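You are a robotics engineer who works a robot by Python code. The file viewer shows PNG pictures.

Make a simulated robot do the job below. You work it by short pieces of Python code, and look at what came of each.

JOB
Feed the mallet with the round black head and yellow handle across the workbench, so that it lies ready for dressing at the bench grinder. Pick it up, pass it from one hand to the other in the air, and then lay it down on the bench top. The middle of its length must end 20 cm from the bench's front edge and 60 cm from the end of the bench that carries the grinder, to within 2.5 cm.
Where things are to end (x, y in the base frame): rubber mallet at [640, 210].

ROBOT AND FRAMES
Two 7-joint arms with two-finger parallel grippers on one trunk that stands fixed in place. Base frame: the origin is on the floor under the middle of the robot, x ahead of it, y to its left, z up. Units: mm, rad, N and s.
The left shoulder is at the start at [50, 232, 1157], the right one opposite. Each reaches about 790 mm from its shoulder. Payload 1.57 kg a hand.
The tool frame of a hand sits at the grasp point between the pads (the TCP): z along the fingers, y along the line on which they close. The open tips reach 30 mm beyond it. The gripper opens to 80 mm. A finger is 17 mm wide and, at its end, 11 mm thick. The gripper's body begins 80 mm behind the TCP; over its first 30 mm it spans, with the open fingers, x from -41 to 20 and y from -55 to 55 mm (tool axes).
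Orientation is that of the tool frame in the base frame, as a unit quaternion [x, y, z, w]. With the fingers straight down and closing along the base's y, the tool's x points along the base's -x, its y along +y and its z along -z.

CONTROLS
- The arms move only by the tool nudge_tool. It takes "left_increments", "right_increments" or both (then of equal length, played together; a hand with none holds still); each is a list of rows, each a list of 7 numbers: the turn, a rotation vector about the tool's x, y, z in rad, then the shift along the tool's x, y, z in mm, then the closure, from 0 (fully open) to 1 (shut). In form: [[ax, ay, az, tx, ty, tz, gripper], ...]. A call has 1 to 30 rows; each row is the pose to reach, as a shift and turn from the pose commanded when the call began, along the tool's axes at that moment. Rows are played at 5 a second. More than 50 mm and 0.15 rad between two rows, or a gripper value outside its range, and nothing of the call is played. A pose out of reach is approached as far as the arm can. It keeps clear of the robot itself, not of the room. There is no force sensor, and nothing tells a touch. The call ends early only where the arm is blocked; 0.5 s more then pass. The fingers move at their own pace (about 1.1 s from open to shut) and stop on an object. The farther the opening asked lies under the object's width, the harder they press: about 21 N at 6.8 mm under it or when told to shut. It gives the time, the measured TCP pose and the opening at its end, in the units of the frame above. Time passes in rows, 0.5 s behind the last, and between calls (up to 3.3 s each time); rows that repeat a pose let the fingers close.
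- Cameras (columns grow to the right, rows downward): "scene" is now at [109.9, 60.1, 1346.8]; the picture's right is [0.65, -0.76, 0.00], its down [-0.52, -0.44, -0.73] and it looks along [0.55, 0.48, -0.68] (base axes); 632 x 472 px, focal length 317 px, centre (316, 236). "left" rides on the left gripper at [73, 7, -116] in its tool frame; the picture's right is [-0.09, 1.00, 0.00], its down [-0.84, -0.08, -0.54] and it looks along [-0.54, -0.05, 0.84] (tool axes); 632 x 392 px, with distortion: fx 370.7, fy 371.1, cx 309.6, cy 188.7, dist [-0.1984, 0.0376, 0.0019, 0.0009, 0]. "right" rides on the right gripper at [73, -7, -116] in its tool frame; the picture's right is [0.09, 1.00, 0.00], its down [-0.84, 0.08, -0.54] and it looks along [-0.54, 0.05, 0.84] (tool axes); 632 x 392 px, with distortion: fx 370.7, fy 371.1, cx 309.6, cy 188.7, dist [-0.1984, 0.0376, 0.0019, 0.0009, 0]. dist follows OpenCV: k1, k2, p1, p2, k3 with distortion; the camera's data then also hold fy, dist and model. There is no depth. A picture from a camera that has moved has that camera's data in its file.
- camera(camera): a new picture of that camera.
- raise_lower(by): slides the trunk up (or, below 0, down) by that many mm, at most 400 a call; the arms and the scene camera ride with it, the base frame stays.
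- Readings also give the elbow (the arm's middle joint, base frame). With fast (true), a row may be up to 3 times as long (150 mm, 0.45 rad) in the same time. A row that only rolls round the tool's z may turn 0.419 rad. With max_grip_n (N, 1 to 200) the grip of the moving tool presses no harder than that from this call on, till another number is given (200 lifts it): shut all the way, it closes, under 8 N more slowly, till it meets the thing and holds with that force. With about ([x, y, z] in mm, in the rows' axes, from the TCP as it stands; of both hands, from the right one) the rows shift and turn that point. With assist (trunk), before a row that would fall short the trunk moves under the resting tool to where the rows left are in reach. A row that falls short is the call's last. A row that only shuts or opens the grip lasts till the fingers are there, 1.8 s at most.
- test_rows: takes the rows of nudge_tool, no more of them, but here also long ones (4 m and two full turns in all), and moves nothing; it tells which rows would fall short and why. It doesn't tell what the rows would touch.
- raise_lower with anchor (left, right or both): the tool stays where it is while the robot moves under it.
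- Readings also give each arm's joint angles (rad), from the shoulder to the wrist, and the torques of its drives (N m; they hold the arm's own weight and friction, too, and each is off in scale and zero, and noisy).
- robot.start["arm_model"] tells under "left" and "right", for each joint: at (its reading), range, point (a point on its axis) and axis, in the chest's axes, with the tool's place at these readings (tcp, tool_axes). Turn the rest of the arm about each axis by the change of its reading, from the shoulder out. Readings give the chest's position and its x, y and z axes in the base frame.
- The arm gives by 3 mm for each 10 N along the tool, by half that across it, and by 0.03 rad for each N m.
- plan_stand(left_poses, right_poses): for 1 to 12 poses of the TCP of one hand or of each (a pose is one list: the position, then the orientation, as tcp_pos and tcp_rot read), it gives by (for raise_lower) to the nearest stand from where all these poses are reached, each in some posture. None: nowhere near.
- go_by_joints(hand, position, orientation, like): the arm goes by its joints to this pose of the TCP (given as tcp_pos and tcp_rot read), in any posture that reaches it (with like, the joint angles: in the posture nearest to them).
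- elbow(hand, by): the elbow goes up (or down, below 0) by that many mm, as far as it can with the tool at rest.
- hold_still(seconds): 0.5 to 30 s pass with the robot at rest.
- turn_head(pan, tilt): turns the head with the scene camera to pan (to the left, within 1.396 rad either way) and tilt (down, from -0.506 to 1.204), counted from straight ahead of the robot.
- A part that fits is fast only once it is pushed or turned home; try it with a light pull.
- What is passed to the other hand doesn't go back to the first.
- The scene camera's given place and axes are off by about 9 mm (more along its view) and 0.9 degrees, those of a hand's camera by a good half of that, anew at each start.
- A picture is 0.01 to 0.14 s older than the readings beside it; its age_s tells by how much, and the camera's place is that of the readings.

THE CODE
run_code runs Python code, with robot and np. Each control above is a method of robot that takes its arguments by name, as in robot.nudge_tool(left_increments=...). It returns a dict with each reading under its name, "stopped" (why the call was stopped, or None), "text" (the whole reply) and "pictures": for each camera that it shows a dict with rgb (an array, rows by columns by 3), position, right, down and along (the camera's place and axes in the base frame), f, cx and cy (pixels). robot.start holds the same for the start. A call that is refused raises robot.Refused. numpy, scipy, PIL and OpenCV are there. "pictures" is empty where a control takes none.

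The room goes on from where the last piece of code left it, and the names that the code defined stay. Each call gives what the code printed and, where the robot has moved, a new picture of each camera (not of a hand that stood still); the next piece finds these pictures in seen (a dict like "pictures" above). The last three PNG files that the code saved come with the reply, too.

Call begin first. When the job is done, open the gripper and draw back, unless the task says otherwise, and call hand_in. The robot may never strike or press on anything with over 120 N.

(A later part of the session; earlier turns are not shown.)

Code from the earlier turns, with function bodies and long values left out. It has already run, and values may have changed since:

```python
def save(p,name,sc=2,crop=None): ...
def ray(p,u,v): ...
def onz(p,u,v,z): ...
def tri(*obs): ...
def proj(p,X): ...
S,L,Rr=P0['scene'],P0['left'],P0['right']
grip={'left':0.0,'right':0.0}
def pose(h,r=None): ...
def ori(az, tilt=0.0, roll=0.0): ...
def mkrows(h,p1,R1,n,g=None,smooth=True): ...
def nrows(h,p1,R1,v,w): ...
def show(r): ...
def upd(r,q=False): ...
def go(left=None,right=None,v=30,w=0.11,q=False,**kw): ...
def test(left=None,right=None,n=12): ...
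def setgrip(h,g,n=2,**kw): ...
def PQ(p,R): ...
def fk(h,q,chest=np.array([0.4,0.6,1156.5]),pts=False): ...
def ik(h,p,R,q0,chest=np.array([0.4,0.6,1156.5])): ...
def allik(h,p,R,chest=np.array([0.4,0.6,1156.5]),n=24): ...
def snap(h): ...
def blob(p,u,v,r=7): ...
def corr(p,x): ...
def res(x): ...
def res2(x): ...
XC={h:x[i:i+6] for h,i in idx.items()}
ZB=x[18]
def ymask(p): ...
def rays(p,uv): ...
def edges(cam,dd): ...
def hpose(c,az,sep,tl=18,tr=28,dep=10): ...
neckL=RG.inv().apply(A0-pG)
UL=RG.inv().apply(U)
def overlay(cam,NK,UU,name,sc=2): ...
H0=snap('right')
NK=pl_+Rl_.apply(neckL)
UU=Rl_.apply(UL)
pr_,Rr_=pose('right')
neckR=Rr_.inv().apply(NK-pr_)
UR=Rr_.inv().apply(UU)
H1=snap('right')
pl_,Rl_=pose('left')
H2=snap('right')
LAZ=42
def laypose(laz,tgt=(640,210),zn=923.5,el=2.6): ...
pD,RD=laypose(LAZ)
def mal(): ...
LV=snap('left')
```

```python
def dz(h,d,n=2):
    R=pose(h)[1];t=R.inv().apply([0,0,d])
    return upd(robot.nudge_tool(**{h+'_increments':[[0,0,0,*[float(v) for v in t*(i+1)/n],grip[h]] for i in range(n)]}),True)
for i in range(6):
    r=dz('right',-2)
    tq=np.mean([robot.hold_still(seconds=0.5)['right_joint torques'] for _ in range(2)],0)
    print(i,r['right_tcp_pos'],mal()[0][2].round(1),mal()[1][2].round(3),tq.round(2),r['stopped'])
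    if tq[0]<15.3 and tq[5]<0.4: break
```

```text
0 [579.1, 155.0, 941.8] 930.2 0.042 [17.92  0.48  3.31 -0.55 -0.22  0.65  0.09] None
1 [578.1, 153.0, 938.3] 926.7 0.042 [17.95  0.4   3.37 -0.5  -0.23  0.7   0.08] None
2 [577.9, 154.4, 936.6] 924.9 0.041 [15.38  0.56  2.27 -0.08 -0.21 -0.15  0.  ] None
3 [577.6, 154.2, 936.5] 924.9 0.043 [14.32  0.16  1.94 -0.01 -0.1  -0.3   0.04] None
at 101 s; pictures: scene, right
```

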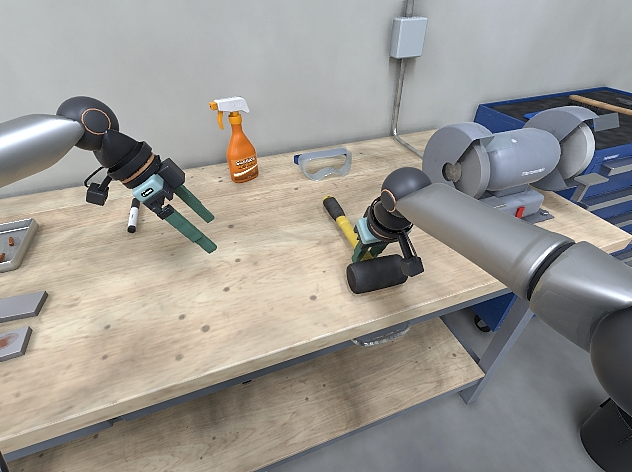

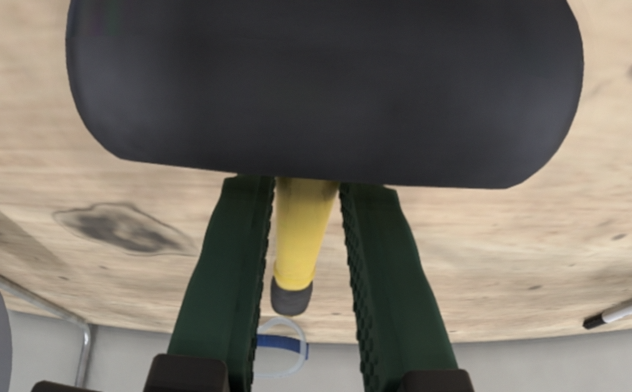

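```python
NKf,Uf=mal();print('middle',NKf-105*Uf)
setgrip('right',0.66,2)
setgrip('right',0.35,2)
p,R=pose('right')
go(right=(p-R.apply([0,0,40])+[0,0,5],R),v=7,q=True)
go(right=(p-R.apply([0,0,100])+[0,0,20],R),v=15)
```

```text
middle [639.079 208.391 920.385]
t 102.0 stopped None
left [440.4, 420.0, 1020.0] [0.395, 0.886, -0.096, 0.222] w 79.7 q [-0.679, 1.688, 0.754, 1.669, 1.974, -1.25, -0.7] tau [5.45, 5.52, 6.54, -0.66, 0.41, 0.36, -0.16] elb [91.5, 523.8, 1186.8]
right [577.5, 153.6, 934.4] [-0.348, 0.91, 0.081, 0.21] w 26.7 q [1.55, -0.309, -1.719, 0.63, 1.571, -1.028, 0.239] tau [15.2, -0.09, 2.09, -0.2, -0.19, 0.3, 0.1] elb [325.1, -122.8, 1148.9]
chest [0.3, 0.1, 1158.3]
t 103.0 stopped None
left [440.4, 420.0, 1020.0] [0.396, 0.886, -0.097, 0.22] w 79.7 q [-0.679, 1.688, 0.754, 1.669, 1.974, -1.25, -0.7] tau [5.41, 5.76, 6.72, -0.8, 0.34, 0.38, -0.15] elb [91.5, 523.8, 1186.8]
right [577.5, 153.6, 934.4] [-0.348, 0.91, 0.081, 0.21] w 51.7 q [1.55, -0.309, -1.719, 0.63, 1.571, -1.028, 0.239] tau [15.19, 0.39, 2.45, -0.17, -0.2, 0.31, 0.08] elb [325.1, -122.8, 1148.9]
chest [0.3, 0.1, 1158.3]
t 107.0 stopped None
left [440.4, 420.0, 1019.9] [0.394, 0.887, -0.096, 0.221] w 79.7 q [-0.691, 1.686, 0.764, 1.669, 1.97, -1.248, -0.7] tau [5.42, 5.82, 6.93, -0.82, 0.34, 0.36, -0.15] elb [90.8, 522.5, 1189.0]
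right [547.6, 123.5, 1044.9] [-0.348, 0.91, 0.081, 0.21] w 51.7 q [1.796, -0.094, -1.663, 1.026, 1.644, -1.171, 0.417] tau [14.67, 1.63, 4.15, -0.95, -0.15, 0.16, 0.06] elb [333.9, -184.2, 1221.2]
chest [-0.6, 0.6, 1160.1]
at 107 s; pictures: scene, right
```

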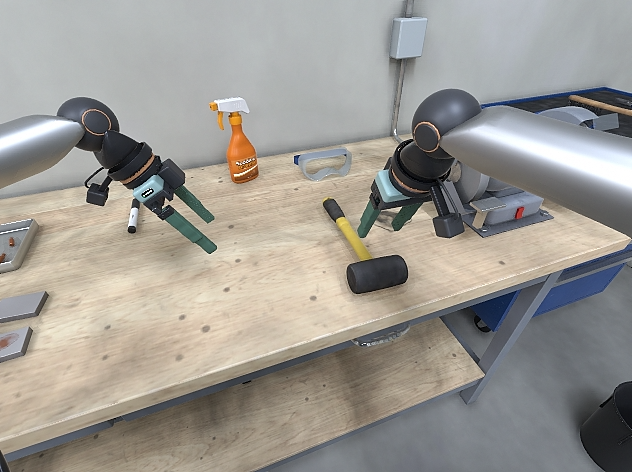

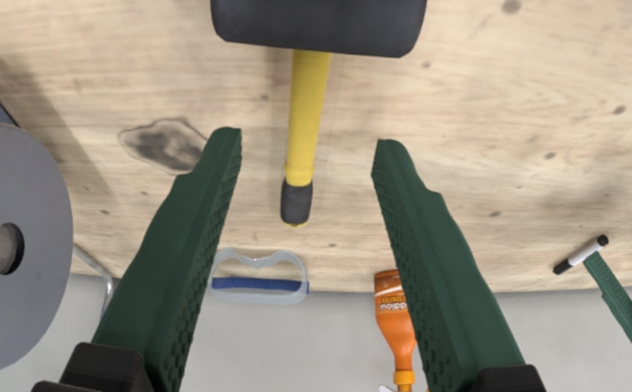

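```python
grip['right']=0.0
go(left=([390,443,1140],ori(0,0)),right=([500,85,1140],ori(45,0)),v=25,q=True)
robot.hold_still(seconds=0.5);F1=snap('right');print(pose('right')[0])
overlay(corr(F1,XC['right']),NKf,Uf,'o1.png')
go(right=([540,-220,1150],ori(-22,10)),v=30,q=True)
robot.hold_still(seconds=0.5);F2=snap('right');print(pose('right')[0])
save(F2,'f2.png',2)
```

```text
[ 499.6   88.6 1135.9]
[ 538.7 -220.4 1146.8]
at 114 s; pictures: scene, right, left, o1.png, f2.png
```

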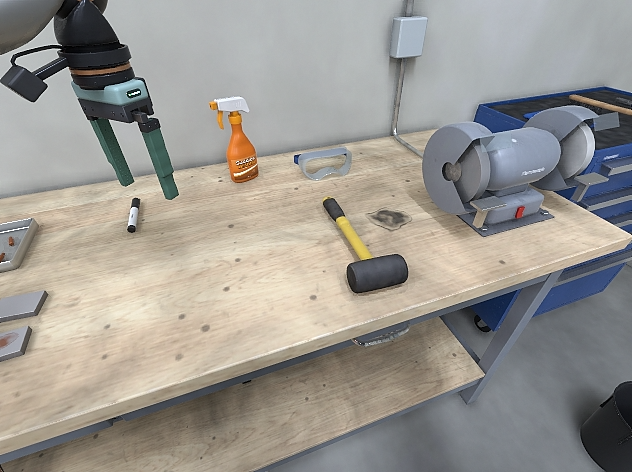

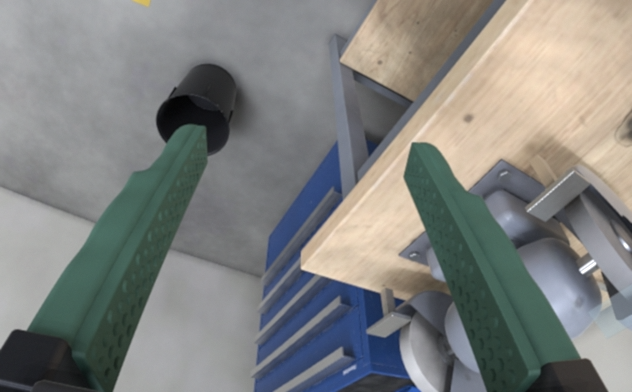

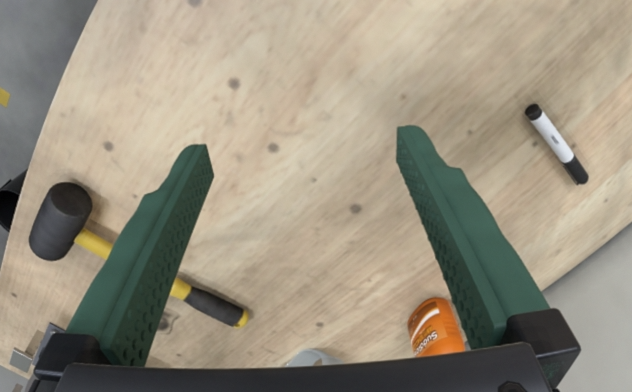

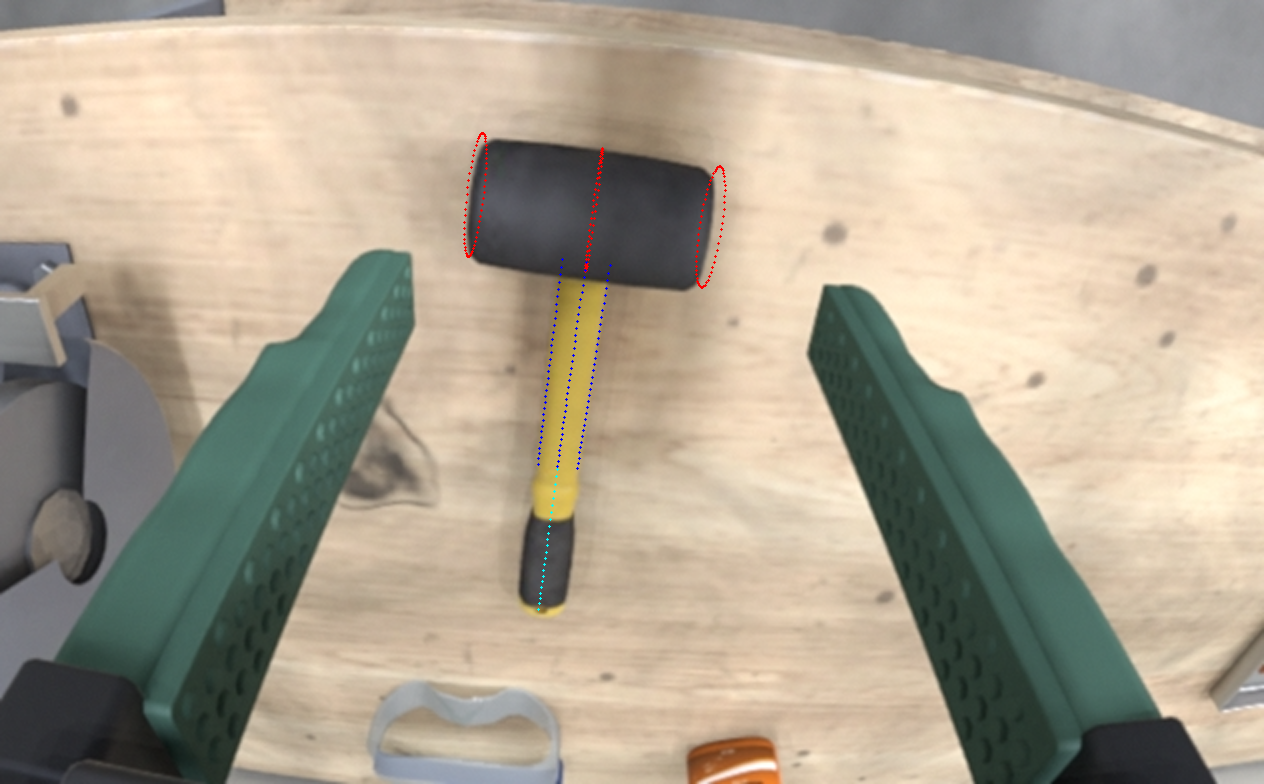

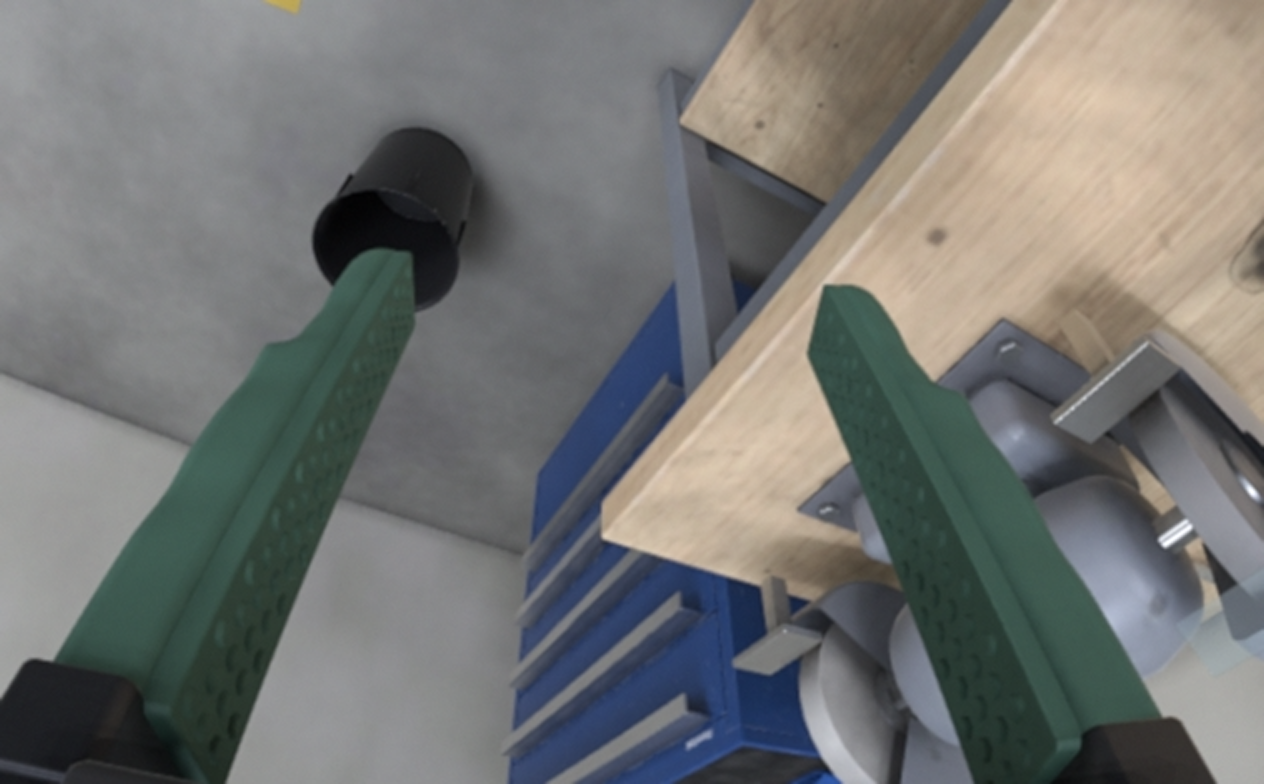

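```python
c1=corr(F1,XC['right']);c2=corr(F2,XC['right'])
cor=onz(c2,602/2,538/2,ZB);en=onz(c2,810/2,600/2,ZB)
E=np.array([onz(c1,*uv,ZB) for uv in((10,21),(200,14),(380,25),(600,68))]+[onz(c2,528,2,ZB),cor])
print(E,en)
ed=np.linalg.svd(E-E.mean(0))[2][0];ed*=np.sign(ed[1]);nd=np.array([ed[1],-ed[0],0])
hc=onz(c1,591/2,215/2,925);bt=onz(c1,542/2,613/2,914)
u=(bt-hc);u[2]=0;u/=np.linalg.norm(u);far=hc-28*u;mid=(far+bt)/2
print('head',hc,'butt',bt,'length',np.linalg.norm((bt-far)[:2]),'middle',mid)
print('from front edge',(mid-E.mean(0))@nd,'from end',(mid-cor)@ed,(mid-en)@ed)
go(right=([410,-120,1220],ori(0,0)),v=30,q=True)
upd(robot.turn_head(pan=0.71,tilt=0.75),True)
upd(robot.hold_still(seconds=2))
save(np.hstack([S['rgb'],snap('scene')['rgb']]),'cmp.png',1.3)
```

```text
[[ 700.285 -132.072  897.896]
 [ 557.011    9.065  897.896]
 [ 443.265  118.468  897.896]
 [ 272.775  288.203  897.896]
 [ 588.411  -27.228  897.896]
 [ 912.83  -349.629  897.896]] [1057.714 -204.039  897.896]
head [543.779 123.451 925.   ] butt [757.532 318.502 914.   ] length 317.3705492672802 middle [640.314 211.54  919.5  ]
from front edge 204.1923924038499 from end 588.9071298022513 589.006347918361
t 119.2 stopped None
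left [387.7, 442.3, 1140.0] [0.001, 1.0, 0.001, 0.001] w 79.7 q [-0.447, 1.984, 0.756, 1.55, 1.948, -1.833, 0.265] tau [5.71, 5.91, 5.93, -1.83, 0.06, 0.02, -0.15] elb [121.9, 492.4, 1269.4]
right [411.1, -121.0, 1221.0] [0.002, 1.0, -0.001, 0.0] w 80.1 q [2.264, 0.449, -1.641, 1.414, 2.166, -1.888, 1.044] tau [11.8, 0.23, 3.52, -2.13, -0.06, -0.15, 0.09] elb [261.5, -342.8, 1334.0]
chest [-0.1, 0.6, 1157.1]
at 119 s; pictures: scene, right, cmp.png
```

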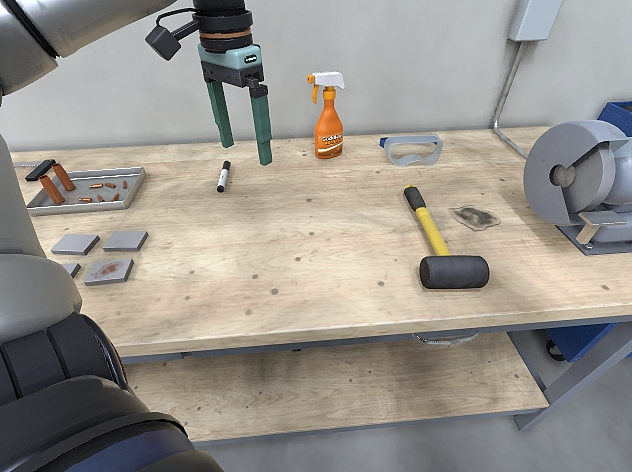

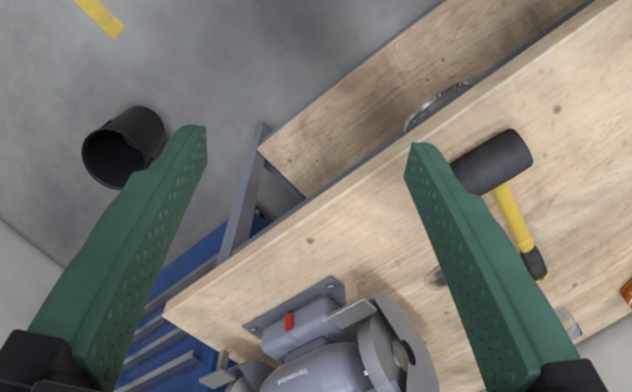

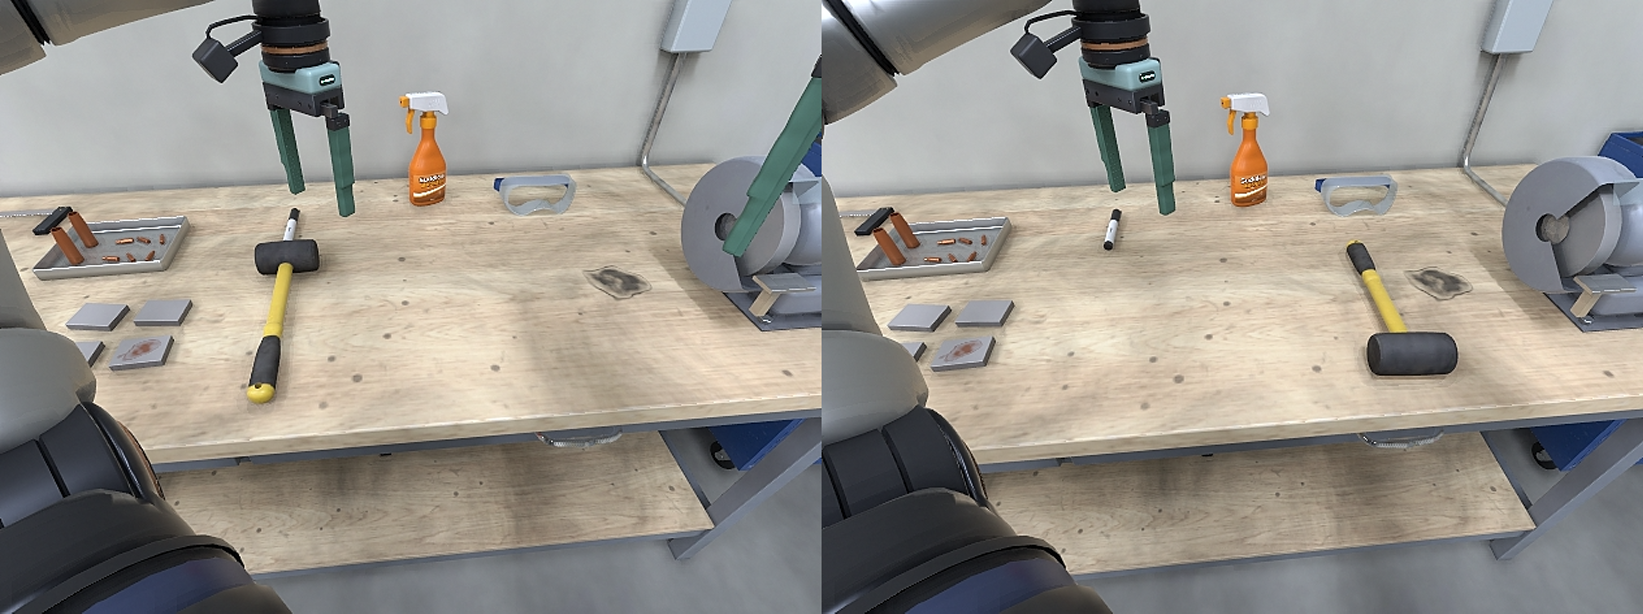

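Request:
hand_in()

```text
Handed in.
```

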